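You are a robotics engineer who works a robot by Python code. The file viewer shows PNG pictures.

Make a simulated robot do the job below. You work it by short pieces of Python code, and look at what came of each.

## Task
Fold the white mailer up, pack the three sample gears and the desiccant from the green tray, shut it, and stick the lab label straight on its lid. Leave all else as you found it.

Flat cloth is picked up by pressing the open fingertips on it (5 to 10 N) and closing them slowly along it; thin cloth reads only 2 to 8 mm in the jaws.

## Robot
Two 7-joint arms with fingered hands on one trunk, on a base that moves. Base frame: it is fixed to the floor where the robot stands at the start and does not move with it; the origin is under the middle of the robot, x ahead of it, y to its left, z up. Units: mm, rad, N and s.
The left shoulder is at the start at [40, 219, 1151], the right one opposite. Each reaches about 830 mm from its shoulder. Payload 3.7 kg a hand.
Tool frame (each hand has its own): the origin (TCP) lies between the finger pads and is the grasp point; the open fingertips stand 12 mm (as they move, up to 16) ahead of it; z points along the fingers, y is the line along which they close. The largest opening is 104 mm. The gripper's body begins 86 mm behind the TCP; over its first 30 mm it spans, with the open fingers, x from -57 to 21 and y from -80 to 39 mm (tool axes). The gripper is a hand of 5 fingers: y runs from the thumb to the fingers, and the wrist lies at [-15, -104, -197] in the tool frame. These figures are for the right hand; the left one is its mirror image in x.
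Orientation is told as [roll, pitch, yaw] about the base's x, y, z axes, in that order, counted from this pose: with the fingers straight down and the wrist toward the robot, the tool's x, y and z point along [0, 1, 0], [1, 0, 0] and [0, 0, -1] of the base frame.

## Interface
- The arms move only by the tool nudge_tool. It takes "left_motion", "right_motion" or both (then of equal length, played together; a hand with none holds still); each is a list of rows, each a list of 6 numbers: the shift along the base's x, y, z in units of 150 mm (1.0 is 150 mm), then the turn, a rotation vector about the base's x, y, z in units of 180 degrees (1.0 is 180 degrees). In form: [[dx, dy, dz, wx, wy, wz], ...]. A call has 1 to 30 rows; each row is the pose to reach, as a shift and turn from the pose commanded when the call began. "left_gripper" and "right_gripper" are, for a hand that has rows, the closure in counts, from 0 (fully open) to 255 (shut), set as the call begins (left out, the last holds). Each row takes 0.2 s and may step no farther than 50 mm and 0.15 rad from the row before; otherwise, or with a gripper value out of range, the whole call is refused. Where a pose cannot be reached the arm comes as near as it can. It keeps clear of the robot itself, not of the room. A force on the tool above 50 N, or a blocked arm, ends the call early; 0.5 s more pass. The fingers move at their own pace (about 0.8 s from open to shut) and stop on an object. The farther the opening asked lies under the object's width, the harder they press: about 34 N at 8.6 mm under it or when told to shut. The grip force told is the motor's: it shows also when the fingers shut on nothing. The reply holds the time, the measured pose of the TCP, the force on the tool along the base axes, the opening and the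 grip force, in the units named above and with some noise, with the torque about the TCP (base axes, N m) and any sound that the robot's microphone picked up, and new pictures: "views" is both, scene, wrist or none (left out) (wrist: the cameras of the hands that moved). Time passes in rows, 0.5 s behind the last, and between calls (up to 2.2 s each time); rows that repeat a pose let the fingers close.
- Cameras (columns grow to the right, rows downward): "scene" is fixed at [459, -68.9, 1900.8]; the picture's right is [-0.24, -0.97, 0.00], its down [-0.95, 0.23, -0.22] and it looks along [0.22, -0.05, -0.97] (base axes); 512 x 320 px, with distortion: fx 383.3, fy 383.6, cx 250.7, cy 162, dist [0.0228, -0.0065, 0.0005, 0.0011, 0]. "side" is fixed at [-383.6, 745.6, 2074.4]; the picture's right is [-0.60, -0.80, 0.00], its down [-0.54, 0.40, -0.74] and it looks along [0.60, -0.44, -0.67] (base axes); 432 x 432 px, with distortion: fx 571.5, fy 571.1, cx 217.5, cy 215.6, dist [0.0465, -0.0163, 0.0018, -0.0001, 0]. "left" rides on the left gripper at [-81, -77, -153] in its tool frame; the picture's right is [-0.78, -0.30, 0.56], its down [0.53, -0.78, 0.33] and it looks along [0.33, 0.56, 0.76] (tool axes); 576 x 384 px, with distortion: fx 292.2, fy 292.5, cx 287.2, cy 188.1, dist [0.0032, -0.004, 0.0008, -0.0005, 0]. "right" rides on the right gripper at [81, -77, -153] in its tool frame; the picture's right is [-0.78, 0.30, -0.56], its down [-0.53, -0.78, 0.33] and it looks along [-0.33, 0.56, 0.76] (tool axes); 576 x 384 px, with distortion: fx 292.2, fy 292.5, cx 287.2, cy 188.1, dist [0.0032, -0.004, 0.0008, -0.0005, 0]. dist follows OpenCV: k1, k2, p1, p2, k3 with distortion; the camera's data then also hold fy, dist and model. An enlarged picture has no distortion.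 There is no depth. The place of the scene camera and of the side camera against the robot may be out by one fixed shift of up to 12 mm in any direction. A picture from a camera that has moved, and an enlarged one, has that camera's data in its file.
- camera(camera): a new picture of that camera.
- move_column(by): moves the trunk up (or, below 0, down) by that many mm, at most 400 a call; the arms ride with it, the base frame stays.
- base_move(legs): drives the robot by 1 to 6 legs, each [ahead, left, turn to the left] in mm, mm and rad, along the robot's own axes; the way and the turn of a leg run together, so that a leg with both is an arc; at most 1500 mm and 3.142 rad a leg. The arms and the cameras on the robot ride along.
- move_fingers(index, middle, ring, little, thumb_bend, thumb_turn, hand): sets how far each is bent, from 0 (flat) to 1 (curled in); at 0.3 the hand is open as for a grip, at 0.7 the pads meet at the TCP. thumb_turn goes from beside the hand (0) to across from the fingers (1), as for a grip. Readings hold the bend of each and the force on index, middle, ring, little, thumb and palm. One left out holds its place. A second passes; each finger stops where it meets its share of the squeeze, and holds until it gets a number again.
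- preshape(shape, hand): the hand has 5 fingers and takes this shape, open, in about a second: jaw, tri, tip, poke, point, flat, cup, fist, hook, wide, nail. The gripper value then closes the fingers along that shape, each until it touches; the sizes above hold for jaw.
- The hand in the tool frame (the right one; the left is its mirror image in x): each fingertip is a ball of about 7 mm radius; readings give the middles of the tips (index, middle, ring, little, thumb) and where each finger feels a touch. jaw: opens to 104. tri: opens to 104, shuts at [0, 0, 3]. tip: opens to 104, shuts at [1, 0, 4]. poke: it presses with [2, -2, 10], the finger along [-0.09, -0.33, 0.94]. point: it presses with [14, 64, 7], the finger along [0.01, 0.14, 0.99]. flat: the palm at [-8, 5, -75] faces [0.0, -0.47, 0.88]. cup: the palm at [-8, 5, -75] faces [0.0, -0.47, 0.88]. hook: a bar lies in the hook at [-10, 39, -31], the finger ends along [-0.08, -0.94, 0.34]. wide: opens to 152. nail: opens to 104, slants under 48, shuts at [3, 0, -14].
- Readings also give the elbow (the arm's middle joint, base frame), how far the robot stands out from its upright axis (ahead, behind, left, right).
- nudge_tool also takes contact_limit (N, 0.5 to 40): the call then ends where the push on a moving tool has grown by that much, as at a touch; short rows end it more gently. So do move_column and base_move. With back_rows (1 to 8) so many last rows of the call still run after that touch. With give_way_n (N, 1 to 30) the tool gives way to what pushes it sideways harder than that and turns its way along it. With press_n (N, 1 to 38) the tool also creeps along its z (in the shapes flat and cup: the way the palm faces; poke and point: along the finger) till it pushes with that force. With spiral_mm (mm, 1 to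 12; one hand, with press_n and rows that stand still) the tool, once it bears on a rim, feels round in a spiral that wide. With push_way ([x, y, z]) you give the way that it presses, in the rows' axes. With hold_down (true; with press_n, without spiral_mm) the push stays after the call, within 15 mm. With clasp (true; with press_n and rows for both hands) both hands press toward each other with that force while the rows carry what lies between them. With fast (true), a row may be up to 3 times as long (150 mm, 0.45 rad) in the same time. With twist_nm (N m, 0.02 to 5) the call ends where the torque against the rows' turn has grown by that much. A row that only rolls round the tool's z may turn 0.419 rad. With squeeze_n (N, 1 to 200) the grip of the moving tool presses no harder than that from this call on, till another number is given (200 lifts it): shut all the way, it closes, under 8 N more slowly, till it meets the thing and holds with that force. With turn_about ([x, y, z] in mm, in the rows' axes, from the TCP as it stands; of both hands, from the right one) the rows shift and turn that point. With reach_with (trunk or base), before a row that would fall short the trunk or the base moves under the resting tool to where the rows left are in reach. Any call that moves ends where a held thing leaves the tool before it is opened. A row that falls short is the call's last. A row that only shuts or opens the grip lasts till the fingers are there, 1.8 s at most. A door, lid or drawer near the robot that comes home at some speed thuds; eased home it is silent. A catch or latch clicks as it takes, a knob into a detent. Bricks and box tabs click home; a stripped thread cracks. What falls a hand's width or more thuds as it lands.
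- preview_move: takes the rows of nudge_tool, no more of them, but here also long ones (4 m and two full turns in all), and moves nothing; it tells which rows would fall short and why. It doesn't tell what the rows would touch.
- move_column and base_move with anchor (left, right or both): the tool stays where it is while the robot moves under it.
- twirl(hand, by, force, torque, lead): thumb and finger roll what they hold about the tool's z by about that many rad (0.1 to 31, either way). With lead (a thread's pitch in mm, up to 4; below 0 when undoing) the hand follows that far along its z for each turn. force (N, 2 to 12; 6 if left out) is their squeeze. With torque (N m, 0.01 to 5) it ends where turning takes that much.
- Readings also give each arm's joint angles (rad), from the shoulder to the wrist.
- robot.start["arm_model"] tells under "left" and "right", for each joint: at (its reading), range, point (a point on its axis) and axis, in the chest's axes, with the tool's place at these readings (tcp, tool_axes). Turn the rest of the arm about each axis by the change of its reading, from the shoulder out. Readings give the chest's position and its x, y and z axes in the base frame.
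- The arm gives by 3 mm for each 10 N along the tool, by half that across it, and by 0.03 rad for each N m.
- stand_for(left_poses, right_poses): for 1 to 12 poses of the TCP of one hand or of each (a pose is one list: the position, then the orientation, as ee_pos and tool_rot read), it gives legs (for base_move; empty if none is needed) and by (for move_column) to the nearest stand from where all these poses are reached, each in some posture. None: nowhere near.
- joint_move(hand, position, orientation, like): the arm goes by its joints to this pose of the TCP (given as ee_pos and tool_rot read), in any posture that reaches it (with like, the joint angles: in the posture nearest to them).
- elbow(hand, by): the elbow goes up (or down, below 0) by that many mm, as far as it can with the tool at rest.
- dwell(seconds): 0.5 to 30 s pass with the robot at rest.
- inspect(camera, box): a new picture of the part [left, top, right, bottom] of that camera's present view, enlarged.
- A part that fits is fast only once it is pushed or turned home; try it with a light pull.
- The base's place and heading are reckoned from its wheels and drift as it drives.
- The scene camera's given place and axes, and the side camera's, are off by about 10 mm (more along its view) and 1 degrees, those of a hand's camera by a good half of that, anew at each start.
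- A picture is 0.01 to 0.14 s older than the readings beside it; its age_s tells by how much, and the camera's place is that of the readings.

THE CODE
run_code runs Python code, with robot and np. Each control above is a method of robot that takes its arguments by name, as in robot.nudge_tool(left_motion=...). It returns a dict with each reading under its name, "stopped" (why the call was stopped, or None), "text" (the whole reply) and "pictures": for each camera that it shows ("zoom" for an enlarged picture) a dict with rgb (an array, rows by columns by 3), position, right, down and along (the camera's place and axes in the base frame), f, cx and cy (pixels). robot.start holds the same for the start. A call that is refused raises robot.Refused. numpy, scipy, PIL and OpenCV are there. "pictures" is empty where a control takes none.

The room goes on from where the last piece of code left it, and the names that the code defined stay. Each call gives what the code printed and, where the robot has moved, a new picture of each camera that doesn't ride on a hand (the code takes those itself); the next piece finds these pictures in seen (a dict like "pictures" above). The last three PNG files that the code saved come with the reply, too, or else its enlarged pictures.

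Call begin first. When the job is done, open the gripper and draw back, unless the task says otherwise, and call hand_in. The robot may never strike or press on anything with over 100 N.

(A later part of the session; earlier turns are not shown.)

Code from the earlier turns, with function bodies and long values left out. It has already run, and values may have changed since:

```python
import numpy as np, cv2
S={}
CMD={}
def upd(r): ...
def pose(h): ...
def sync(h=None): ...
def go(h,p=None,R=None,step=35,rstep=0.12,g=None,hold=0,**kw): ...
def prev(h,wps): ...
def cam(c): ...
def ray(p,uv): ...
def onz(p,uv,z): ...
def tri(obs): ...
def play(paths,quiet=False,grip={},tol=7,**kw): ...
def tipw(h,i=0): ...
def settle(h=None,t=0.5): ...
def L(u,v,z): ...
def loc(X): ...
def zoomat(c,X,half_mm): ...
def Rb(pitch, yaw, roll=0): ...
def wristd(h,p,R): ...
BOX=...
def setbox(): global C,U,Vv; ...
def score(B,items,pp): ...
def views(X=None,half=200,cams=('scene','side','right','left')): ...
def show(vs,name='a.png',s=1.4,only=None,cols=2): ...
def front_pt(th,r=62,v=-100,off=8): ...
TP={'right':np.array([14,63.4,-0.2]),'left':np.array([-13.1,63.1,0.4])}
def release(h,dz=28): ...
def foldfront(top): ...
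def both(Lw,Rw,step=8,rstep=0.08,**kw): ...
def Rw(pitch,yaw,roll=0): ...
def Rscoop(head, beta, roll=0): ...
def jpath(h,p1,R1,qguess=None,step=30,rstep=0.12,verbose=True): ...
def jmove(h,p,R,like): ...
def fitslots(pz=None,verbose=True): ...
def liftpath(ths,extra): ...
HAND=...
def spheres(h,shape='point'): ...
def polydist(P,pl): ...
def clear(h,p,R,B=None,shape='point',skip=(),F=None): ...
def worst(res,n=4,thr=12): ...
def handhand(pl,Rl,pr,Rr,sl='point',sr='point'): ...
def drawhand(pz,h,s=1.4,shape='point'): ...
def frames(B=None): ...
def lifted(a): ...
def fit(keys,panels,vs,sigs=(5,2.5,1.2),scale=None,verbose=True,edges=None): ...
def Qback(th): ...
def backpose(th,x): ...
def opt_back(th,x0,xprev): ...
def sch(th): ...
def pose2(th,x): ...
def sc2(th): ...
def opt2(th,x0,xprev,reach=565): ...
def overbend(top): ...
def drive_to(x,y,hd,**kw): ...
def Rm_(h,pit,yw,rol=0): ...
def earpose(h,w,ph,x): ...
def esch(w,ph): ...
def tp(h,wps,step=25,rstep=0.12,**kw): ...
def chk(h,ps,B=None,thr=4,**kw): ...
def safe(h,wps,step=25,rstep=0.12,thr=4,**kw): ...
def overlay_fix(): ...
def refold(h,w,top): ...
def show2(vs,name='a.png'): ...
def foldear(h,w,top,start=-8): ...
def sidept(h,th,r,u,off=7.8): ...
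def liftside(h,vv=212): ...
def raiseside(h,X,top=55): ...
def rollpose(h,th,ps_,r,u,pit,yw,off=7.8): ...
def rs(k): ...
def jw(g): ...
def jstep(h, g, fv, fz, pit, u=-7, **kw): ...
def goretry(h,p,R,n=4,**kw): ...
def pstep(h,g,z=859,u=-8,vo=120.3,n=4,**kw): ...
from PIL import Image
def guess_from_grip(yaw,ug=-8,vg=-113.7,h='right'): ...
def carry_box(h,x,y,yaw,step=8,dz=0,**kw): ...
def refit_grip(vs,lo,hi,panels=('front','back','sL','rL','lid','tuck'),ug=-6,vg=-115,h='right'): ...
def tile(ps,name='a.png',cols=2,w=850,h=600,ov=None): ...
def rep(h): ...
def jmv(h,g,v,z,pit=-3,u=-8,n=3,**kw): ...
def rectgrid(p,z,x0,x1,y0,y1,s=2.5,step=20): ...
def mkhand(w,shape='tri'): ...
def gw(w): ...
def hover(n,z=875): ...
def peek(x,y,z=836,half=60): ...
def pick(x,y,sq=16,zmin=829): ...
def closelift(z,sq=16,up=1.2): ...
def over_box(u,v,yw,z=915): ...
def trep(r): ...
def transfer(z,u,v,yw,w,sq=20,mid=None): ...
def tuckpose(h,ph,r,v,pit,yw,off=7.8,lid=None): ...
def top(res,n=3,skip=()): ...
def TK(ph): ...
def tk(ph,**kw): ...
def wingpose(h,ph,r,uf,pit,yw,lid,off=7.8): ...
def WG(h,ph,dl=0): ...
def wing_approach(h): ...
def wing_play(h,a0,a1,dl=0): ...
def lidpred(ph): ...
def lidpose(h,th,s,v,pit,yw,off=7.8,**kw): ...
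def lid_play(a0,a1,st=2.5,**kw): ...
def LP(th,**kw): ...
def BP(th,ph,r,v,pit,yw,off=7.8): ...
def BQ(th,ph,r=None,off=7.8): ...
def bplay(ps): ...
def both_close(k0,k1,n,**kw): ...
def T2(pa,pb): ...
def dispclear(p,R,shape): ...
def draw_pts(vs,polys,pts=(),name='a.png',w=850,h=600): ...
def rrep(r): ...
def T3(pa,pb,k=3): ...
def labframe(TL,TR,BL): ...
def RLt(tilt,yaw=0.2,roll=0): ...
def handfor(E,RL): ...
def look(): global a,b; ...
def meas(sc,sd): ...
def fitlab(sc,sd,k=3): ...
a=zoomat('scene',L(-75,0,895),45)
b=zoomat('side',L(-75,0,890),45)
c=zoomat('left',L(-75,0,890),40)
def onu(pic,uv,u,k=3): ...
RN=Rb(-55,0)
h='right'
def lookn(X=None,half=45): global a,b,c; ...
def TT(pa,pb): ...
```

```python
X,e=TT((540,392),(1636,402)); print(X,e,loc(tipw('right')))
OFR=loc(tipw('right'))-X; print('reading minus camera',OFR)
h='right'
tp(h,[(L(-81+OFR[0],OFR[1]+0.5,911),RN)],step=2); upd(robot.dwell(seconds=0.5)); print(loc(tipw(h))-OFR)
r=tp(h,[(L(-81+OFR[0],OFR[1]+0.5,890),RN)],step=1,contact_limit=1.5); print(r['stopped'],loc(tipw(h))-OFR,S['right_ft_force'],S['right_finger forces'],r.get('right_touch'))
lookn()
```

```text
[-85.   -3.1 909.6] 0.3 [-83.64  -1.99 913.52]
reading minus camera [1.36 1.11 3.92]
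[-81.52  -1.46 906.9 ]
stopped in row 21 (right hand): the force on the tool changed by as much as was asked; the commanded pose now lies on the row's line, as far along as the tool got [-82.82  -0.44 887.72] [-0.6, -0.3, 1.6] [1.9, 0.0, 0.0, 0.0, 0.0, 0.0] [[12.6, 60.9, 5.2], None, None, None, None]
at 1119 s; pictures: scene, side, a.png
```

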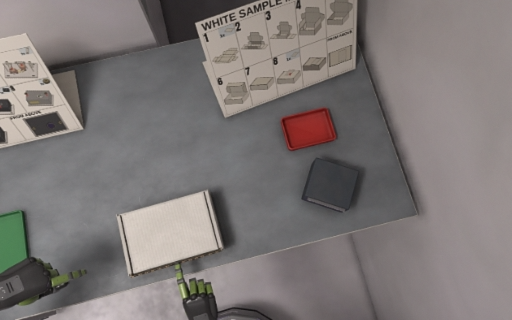

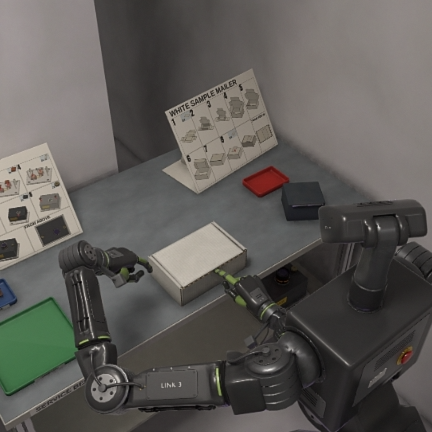

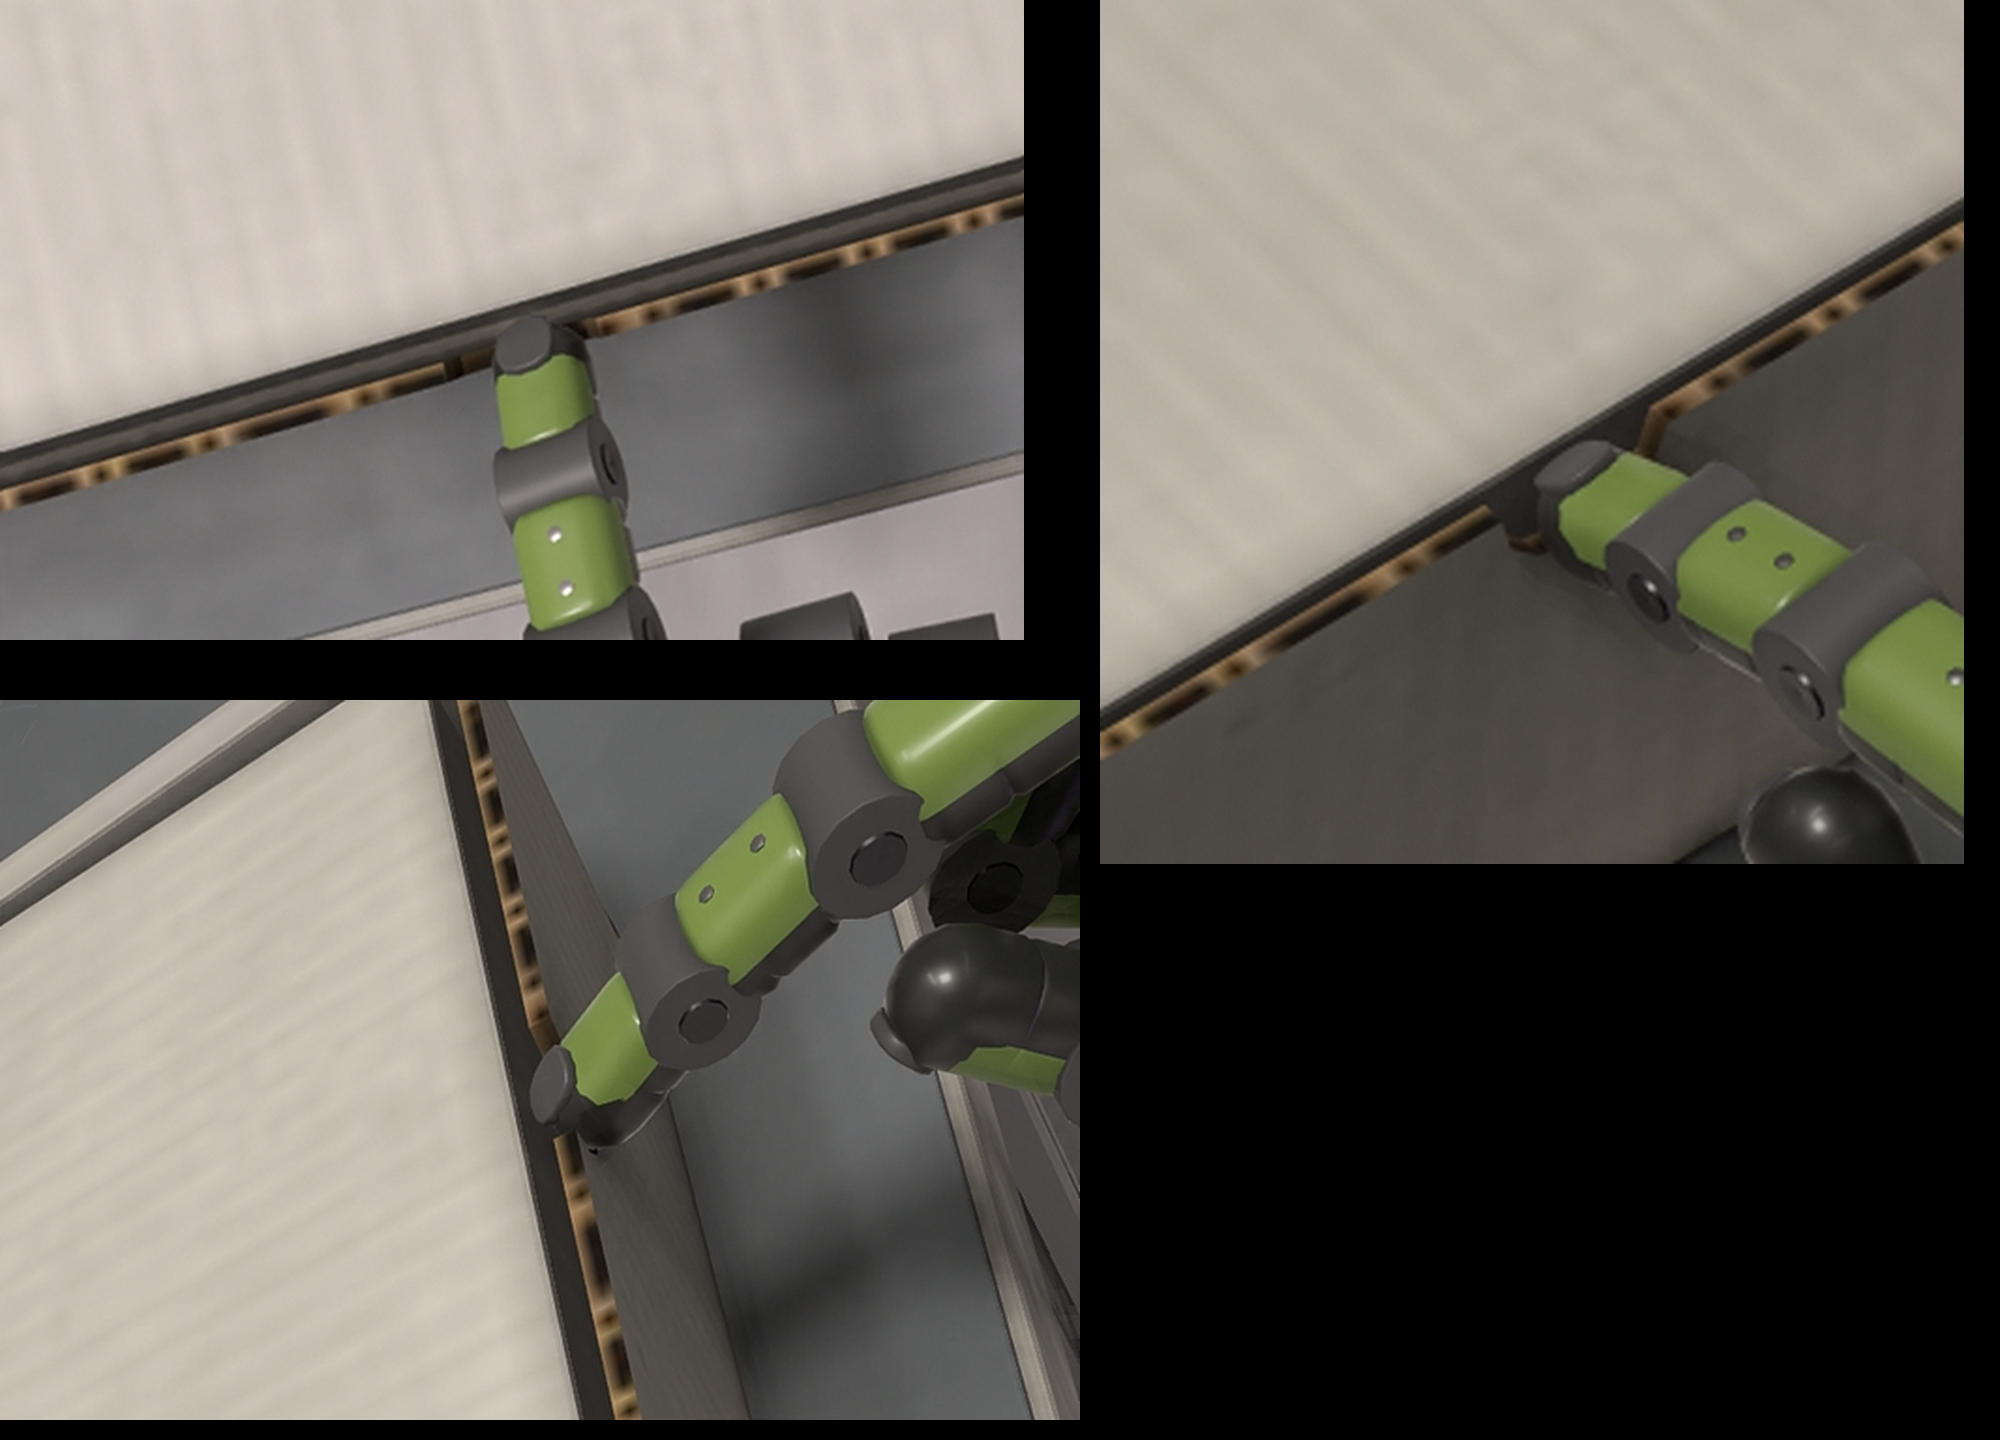

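```python
h='right'; go(h,CMD[h][0]+[0,0,1.5],CMD[h][1],quiet=True)
h='left'; sync(h); RH=Rm_(h,-15,-60)
X=L(-80,60,905); p=X-RH@TP[h]; print(top(clear(h,p,RH),4),handhand(p,RH,*pose('right')),wristd(h,p,RH))
tp(h,[(L(-80,90,960),RH),(L(-80,62,930),RH)],step=15); tp(h,[(L(-80,62,915),RH)],step=4); upd(robot.dwell(seconds=0.5)); print(loc(tipw(h)))
lookn(L(-75,35,900),60)
```

```text
[(1, 'idx3', 'front'), (5, 'idx3', 'lid'), (6, 'idx3', 'tuck'), (12, 'idx2', 'front')] (45, 'idx3', 'idx3') 375.9563274258456
[-81.68  61.86 916.65]
at 1125 s; pictures: scene, side, a.png
```

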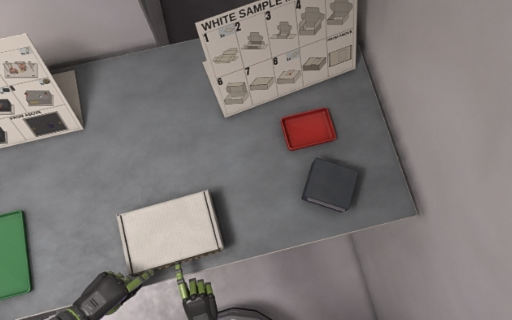

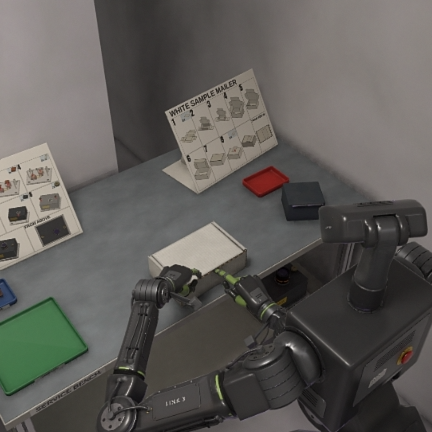

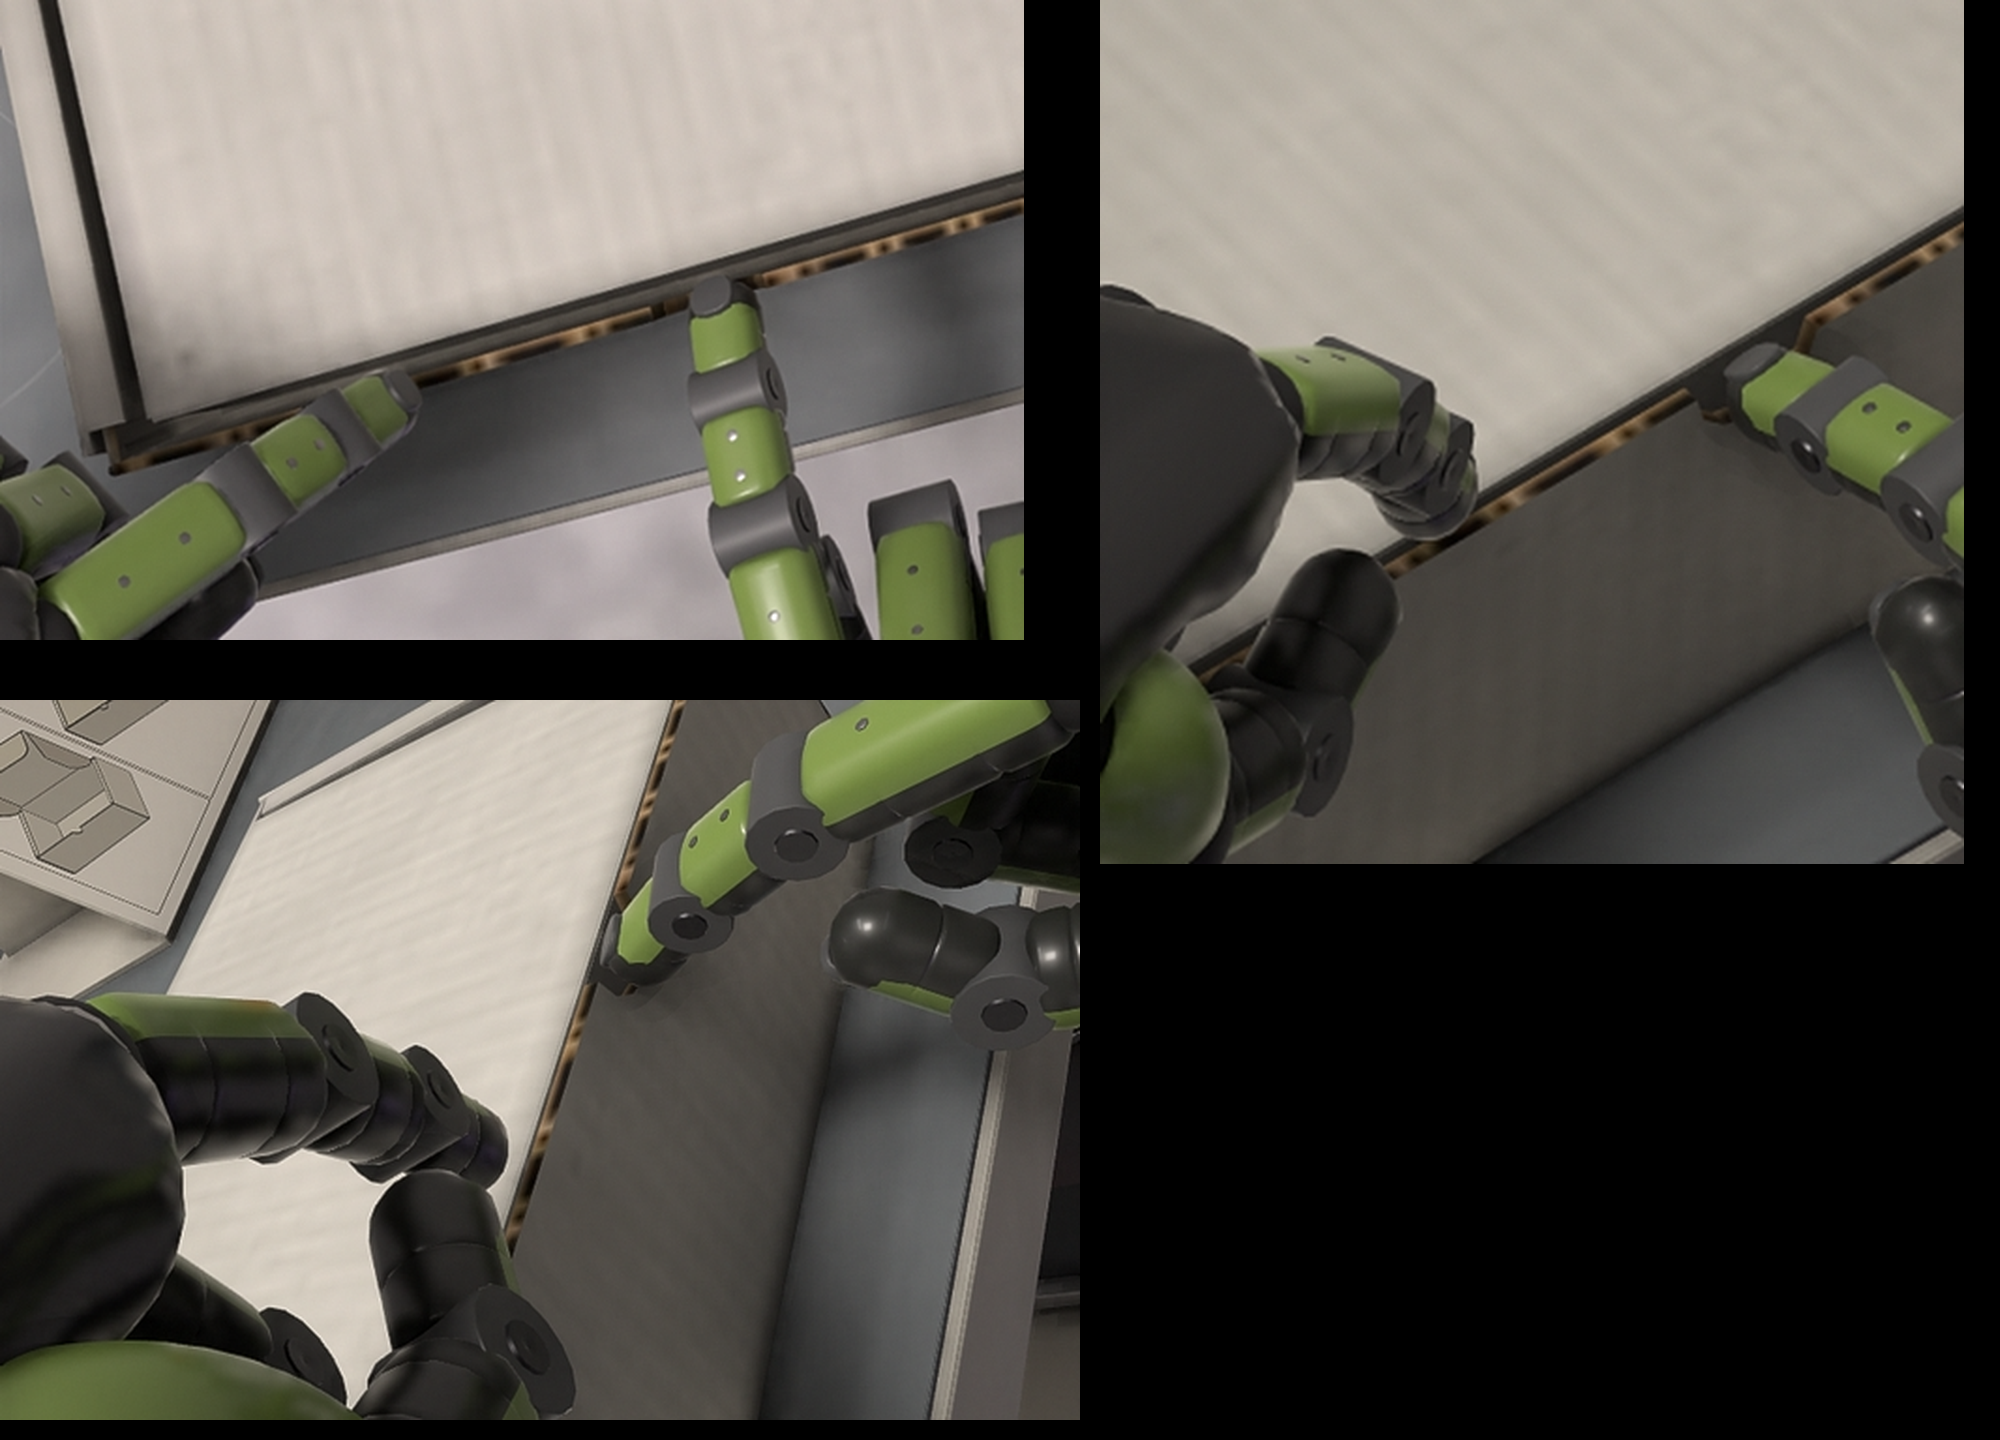

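```python
h='left'
X,e=TT((388,405),(1432,496)); print(X,e,loc(tipw(h)))
OFL=loc(tipw(h))-X; print(OFL)
du=-79.5-X[0]
p,R=CMD[h]
go(h,p+du*U+[0,0,-3],R,step=2,quiet=True); upd(robot.dwell(seconds=0.5)); print(loc(tipw(h))-OFL)
p,R=CMD[h]
r=go(h,p+[0,0,-16],R,step=1,contact_limit=2,quiet=True); print(r['stopped'],loc(tipw(h))-OFL,S['left_ft_force'],r.get('left_touch'))
r=play({h:[CMD[h]]*6},press_n=10,push_way=[0,0,-1],hold_down=True,quiet=True); print(loc(tipw(h))-OFL,S['left_ft_force'],S['left_finger forces'],r.get('left_touch'))
for lid in (91,85,80,75,70,62): print(lid,top(clear(h,*pose(h),B={**BOX,'lid':lid,'tilt':0}),4))
lookn(L(-75,35,900),60)
```

```text
[-81.6  59.4 911.8] 0.04 [-81.68  61.86 916.65]
[-0.08  2.46  4.85]
[-79.74  60.61 907.7 ]
stopped in row 13 (left hand): the force on the tool changed by as much as was asked; the commanded pose now lies on the row's line, as far along as the tool got [-78.55  60.59 899.85] [-0.4, -0.2, 1.8] [[-13.8, 61.7, 5.8], None, None, None, None]
[-78.34  57.71 899.82] [-1.6, 2.1, 9.9] [9.5, 0.0, 0.0, 0.0, 0.1, 0.1] [[-14.6, 64.1, 2.5], None, None, None, None]
91 [(-3, 'idx3', 'front'), (2, 'idx3', 'lid'), (3, 'idx3', 'tuck'), (8, 'idx2', 'front')]
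85 [(-3, 'idx3', 'front'), (-1, 'idx3', 'tuck'), (3, 'idx3', 'lid'), (3, 'idx2', 'lid')]
80 [(-3, 'idx3', 'tuck'), (-3, 'idx3', 'front'), (3, 'idx2', 'tuck'), (7, 'mid1', 'lid')]
75 [(-7, 'idx3', 'tuck'), (-3, 'idx3', 'front'), (0, 'idx2', 'tuck'), (7, 'mid1', 'tuck')]
70 [(-7, 'idx3', 'tuck'), (-4, 'idx2', 'tuck'), (-3, 'idx3', 'front'), (5, 'mid1', 'tuck')]
62 [(-8, 'idx2', 'tuck'), (-3, 'idx3', 'tuck'), (-3, 'idx3', 'front'), (3, 'idx1', 'tuck')]
at 1131 s; pictures: scene, side, a.png
```

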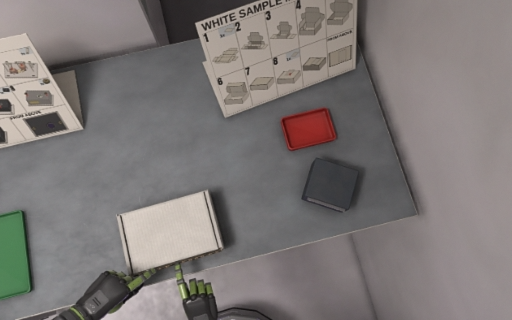

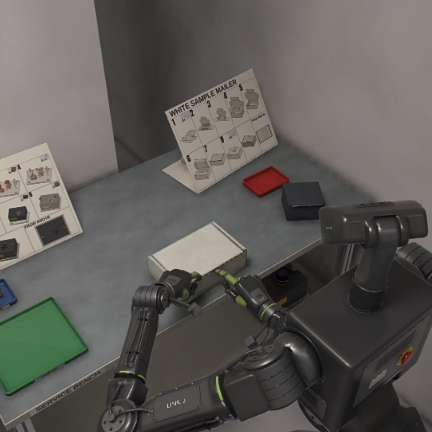

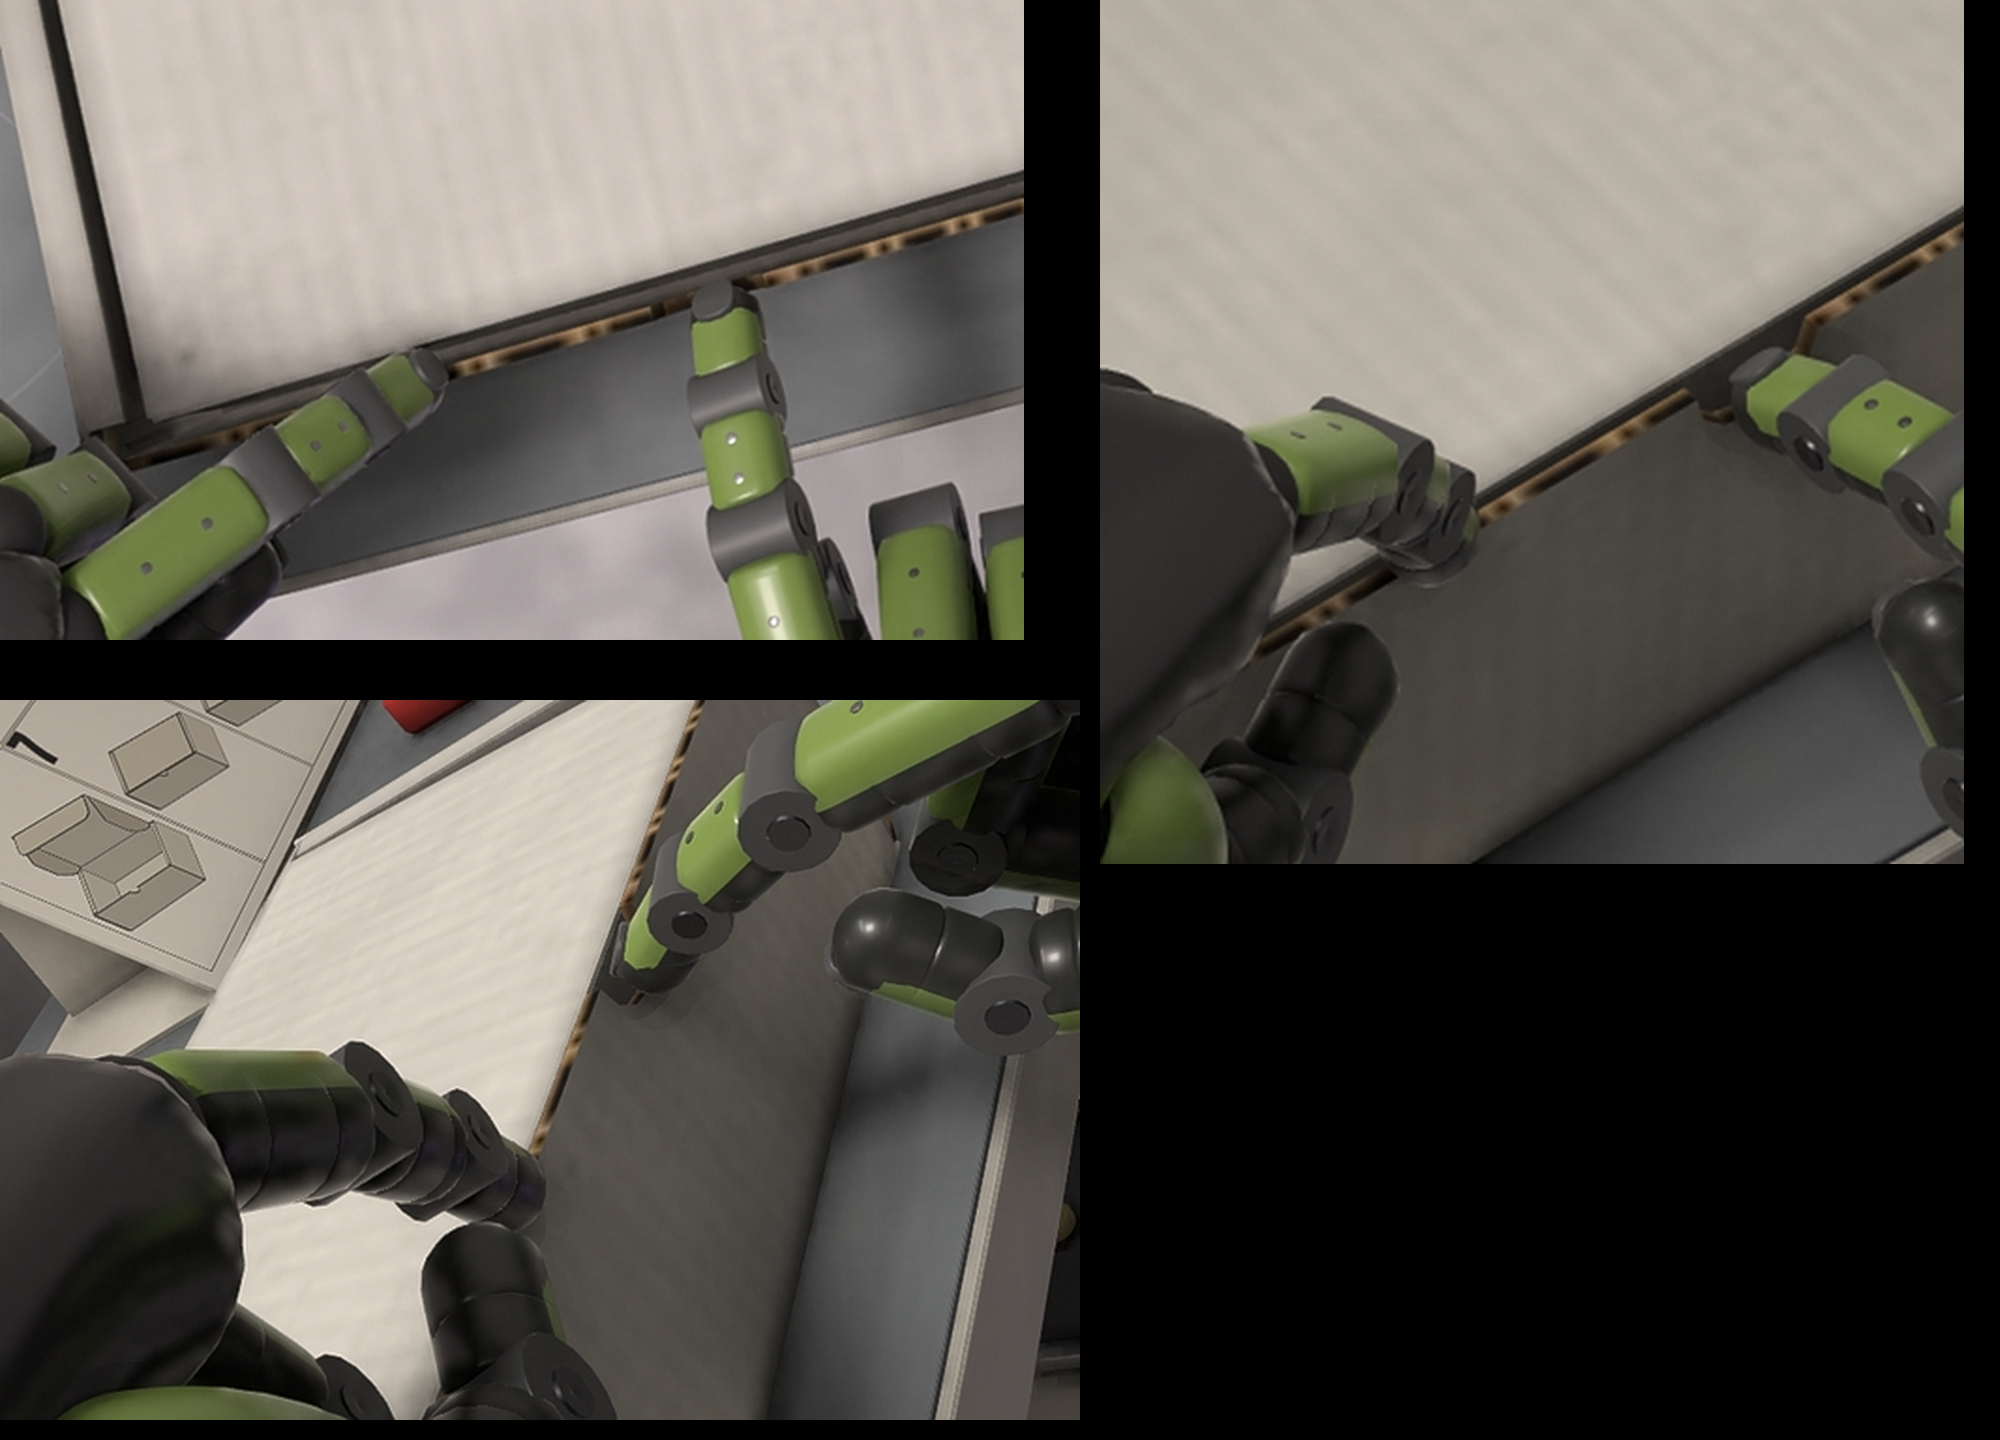

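```python
h='right'; RN2=Rb(-72,0)
X0=CMD[h][0]+CMD[h][1]@TP[h]; print(loc(X0))
Xa=L(-83,1.5,895.5)
print(top(clear(h,Xa-RN2@TP[h],RN2),4),handhand(*pose('left'),Xa-RN2@TP[h],RN2))
tp(h,[(Xa,RN),(Xa,RN2)],step=3,rstep=0.05); upd(robot.dwell(seconds=0.5)); print(loc(tipw(h)),S['right_finger forces'])
r=tp(h,[(L(-74,1.5,895),RN2)],step=0.8,contact_limit=2); print(r['stopped'],loc(tipw(h)),S['right_ft_force'],S['right_finger forces'],r.get('right_touch'),S['right_fingertips'][0])
print(S['left_finger forces'],loc(tipw('left'))-OFL)
lookn(L(-75,15,900),45)
```

```text
[-81.53   1.06 893.92]
[(-2, 'idx3', 'front'), (4, 'idx3', 'lid'), (4, 'idx3', 'tuck'), (11, 'idx2', 'front')] (46, 'idx3', 'idx3')
[-82.83   0.49 893.1 ] [0.0, 0.0, 0.0, 0.1, 0.0, 0.1]
stopped in row 12 (right hand): the force on the tool changed by as much as was asked; the commanded pose now lies on the row's line, as far along as the tool got [-76.75   1.18 894.8 ] [-1.3, 0.2, 1.5] [2.2, 0.0, 0.0, 0.0, 0.0, 0.1] [[13.9, 61.7, 5.3], None, None, None, None] [15.0, 63.1, -0.3]
[9.8, 0.0, 0.0, 0.1, 0.1, 0.0] [-79.16  59.11 897.94]
at 1137 s; pictures: scene, side, a.png
```

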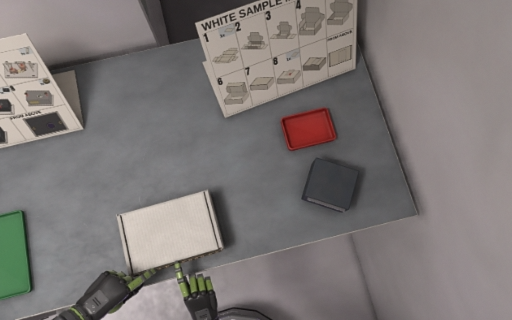

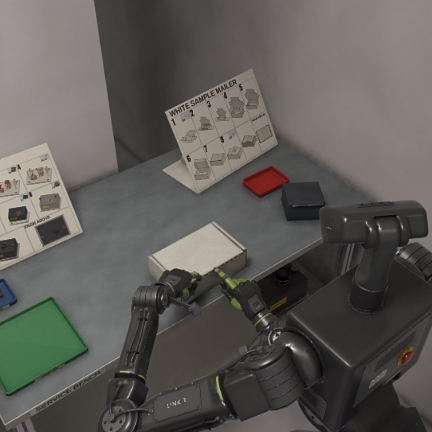

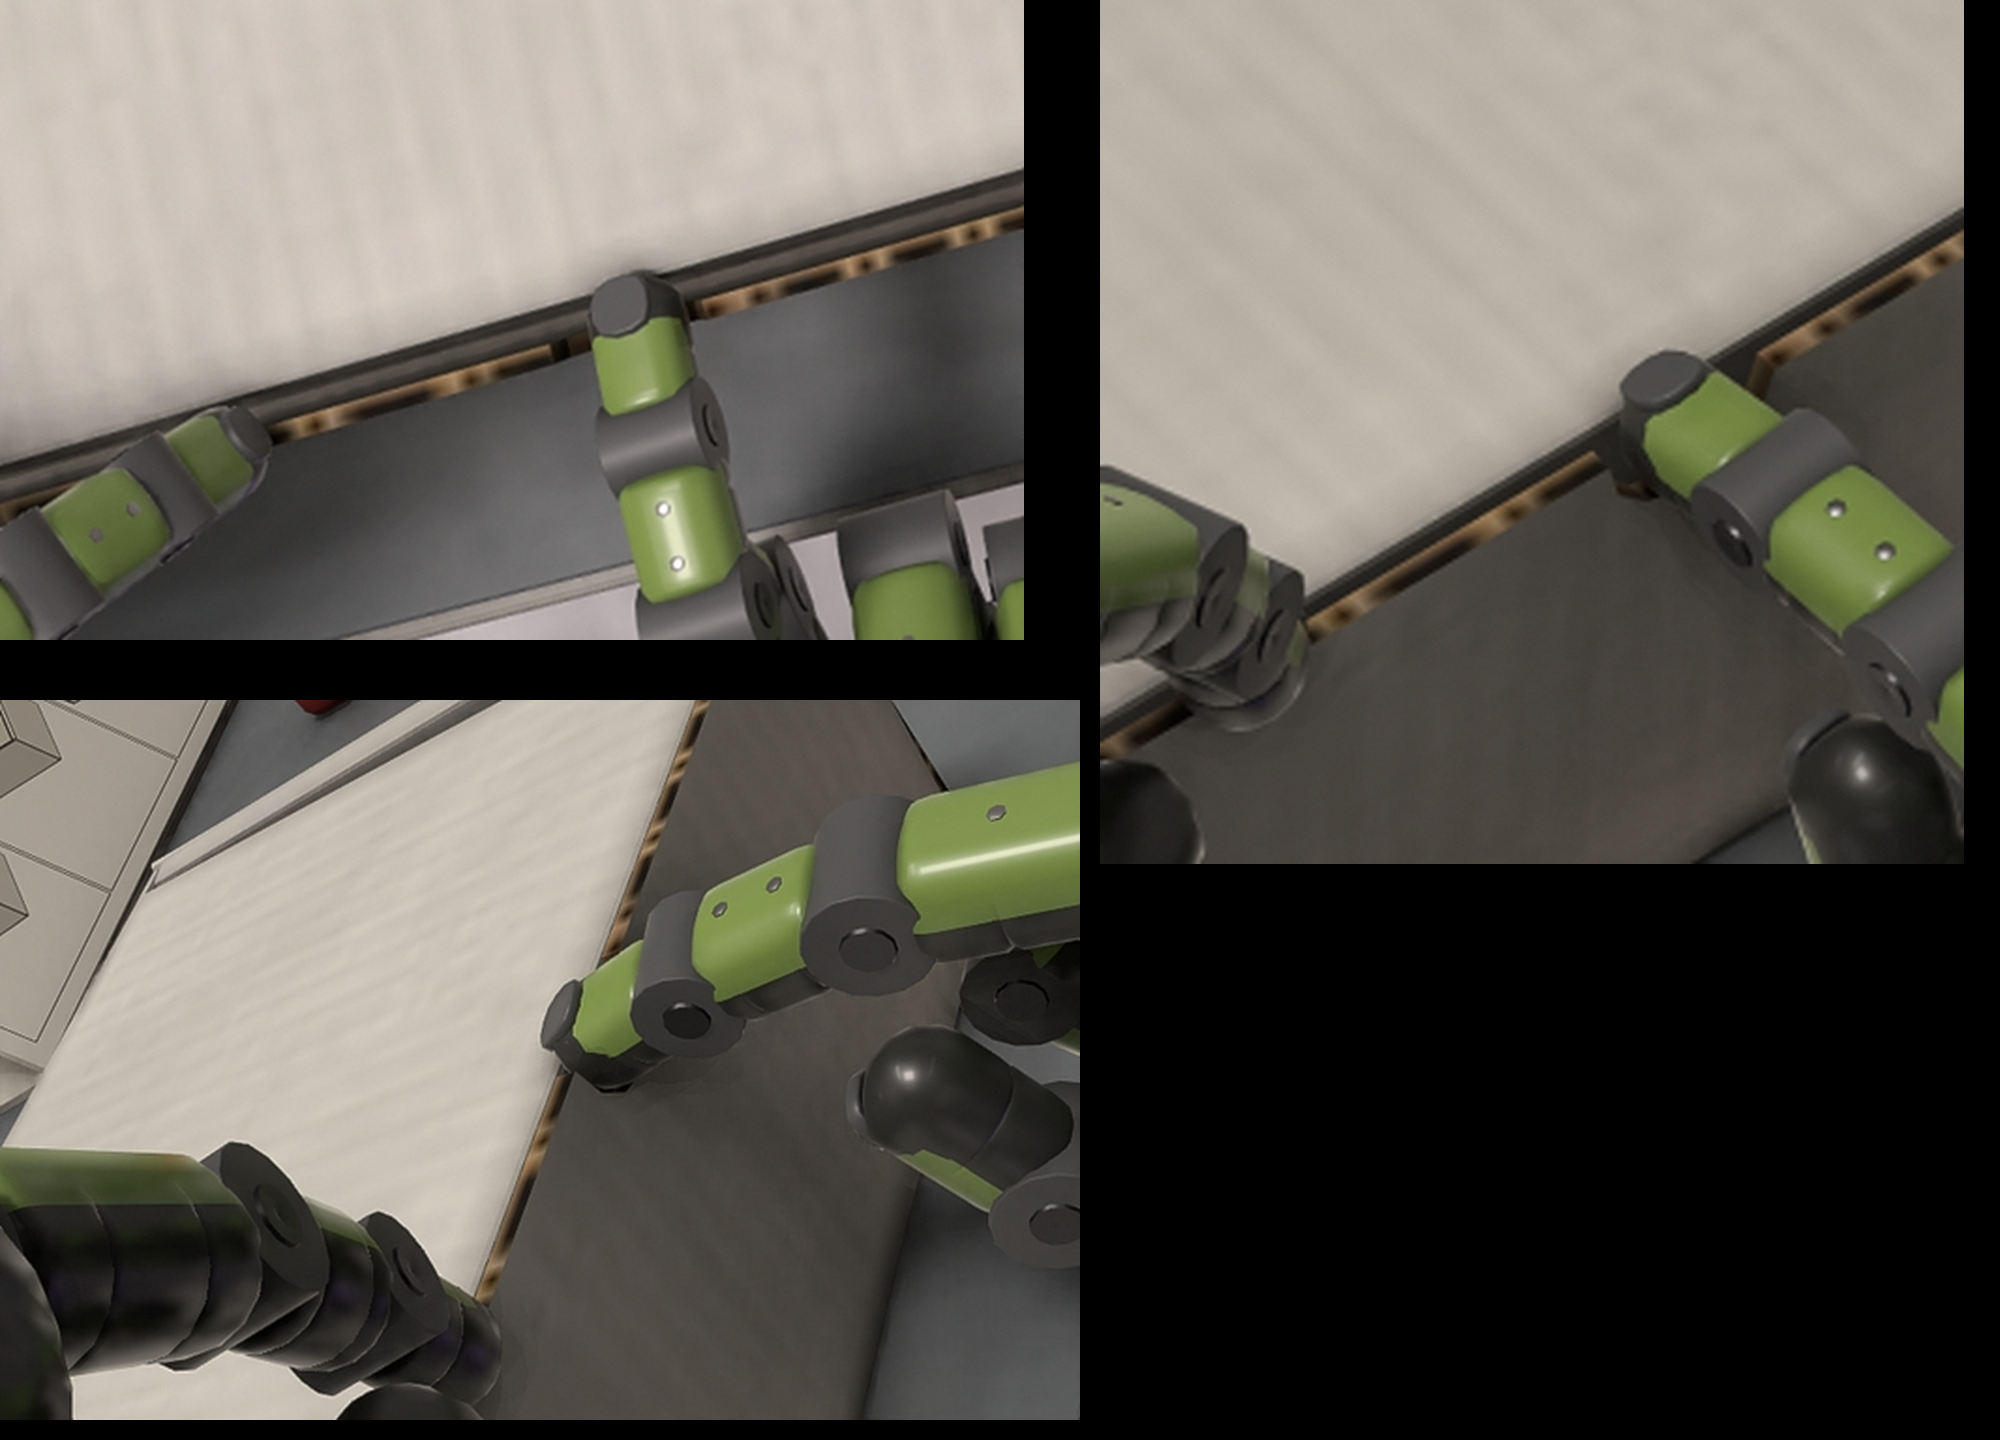

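```python
h='right'
def tdir(h,r):
    t=r.get(h+'_touch'); 
    if not t or t[0] is None: return None
    d=pose(h)[1]@(np.array(t[0])-np.array(S[h+'_fingertips'][0])); return np.array([d@U,d@Vv,d[2]]).round(1)
def st(h,r):
    F=np.array(r.get(h+'_mean force',S[h+'_ft_force'])); print(h,'stop' if r['stopped'] else '-', 'tip',loc(tipw(h)).round(1),'F',np.array([F@U,F@Vv,F[2]]).round(1),'ff',S[h+'_finger forces'][0],'touch',tdir(h,r),r.get('heard') or '')
r=tp(h,[(L(-80,1,895),RN2)],step=1); r=upd(robot.dwell(seconds=0.5)); st(h,r)
r=tp(h,[(L(-80,1,887),RN2)],step=0.7,contact_limit=1.2); st(h,r); r=upd(robot.dwell(seconds=0.5)); st(h,r)
X0=loc(CMD[h][0]+CMD[h][1]@TP[h]); print(X0)
r=tp(h,[(L(-73,1,X0[2]+0.8),RN2)],step=0.7,contact_limit=2.5); st(h,r); r=upd(robot.dwell(seconds=0.5)); st(h,r)
lookn(L(-75,15,900),45)
```

```text
right - tip [-79.4   1.  895.2] F [0.7 0.1 1. ] ff 0.9 touch [ 1.1 -1.6 -6.1] 
right stop tip [-78.6   1.2 893.4] F [-0.4  0.8  0.6] ff 1.8 touch [-0.1  0.6 -3.4] 
right - tip [-80.1   2.2 894. ] F [-0.3  0.3  1.9] ff 2.4 touch [ 0.9 -1.  -4.8] 
[-79.3    1.47 893.1 ]
right stop tip [-79.2   1.4 892.4] F [-1.6  0.7  2.6] ff 3.7 touch [ 2.2 -2.4 -4.1] 
right - tip [-78.1   1.7 893. ] F [-2.   0.2  2.2] ff 3.2 touch [-0.1 -1.2 -3.5]
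at 1143 s; pictures: scene, side, a.png
```

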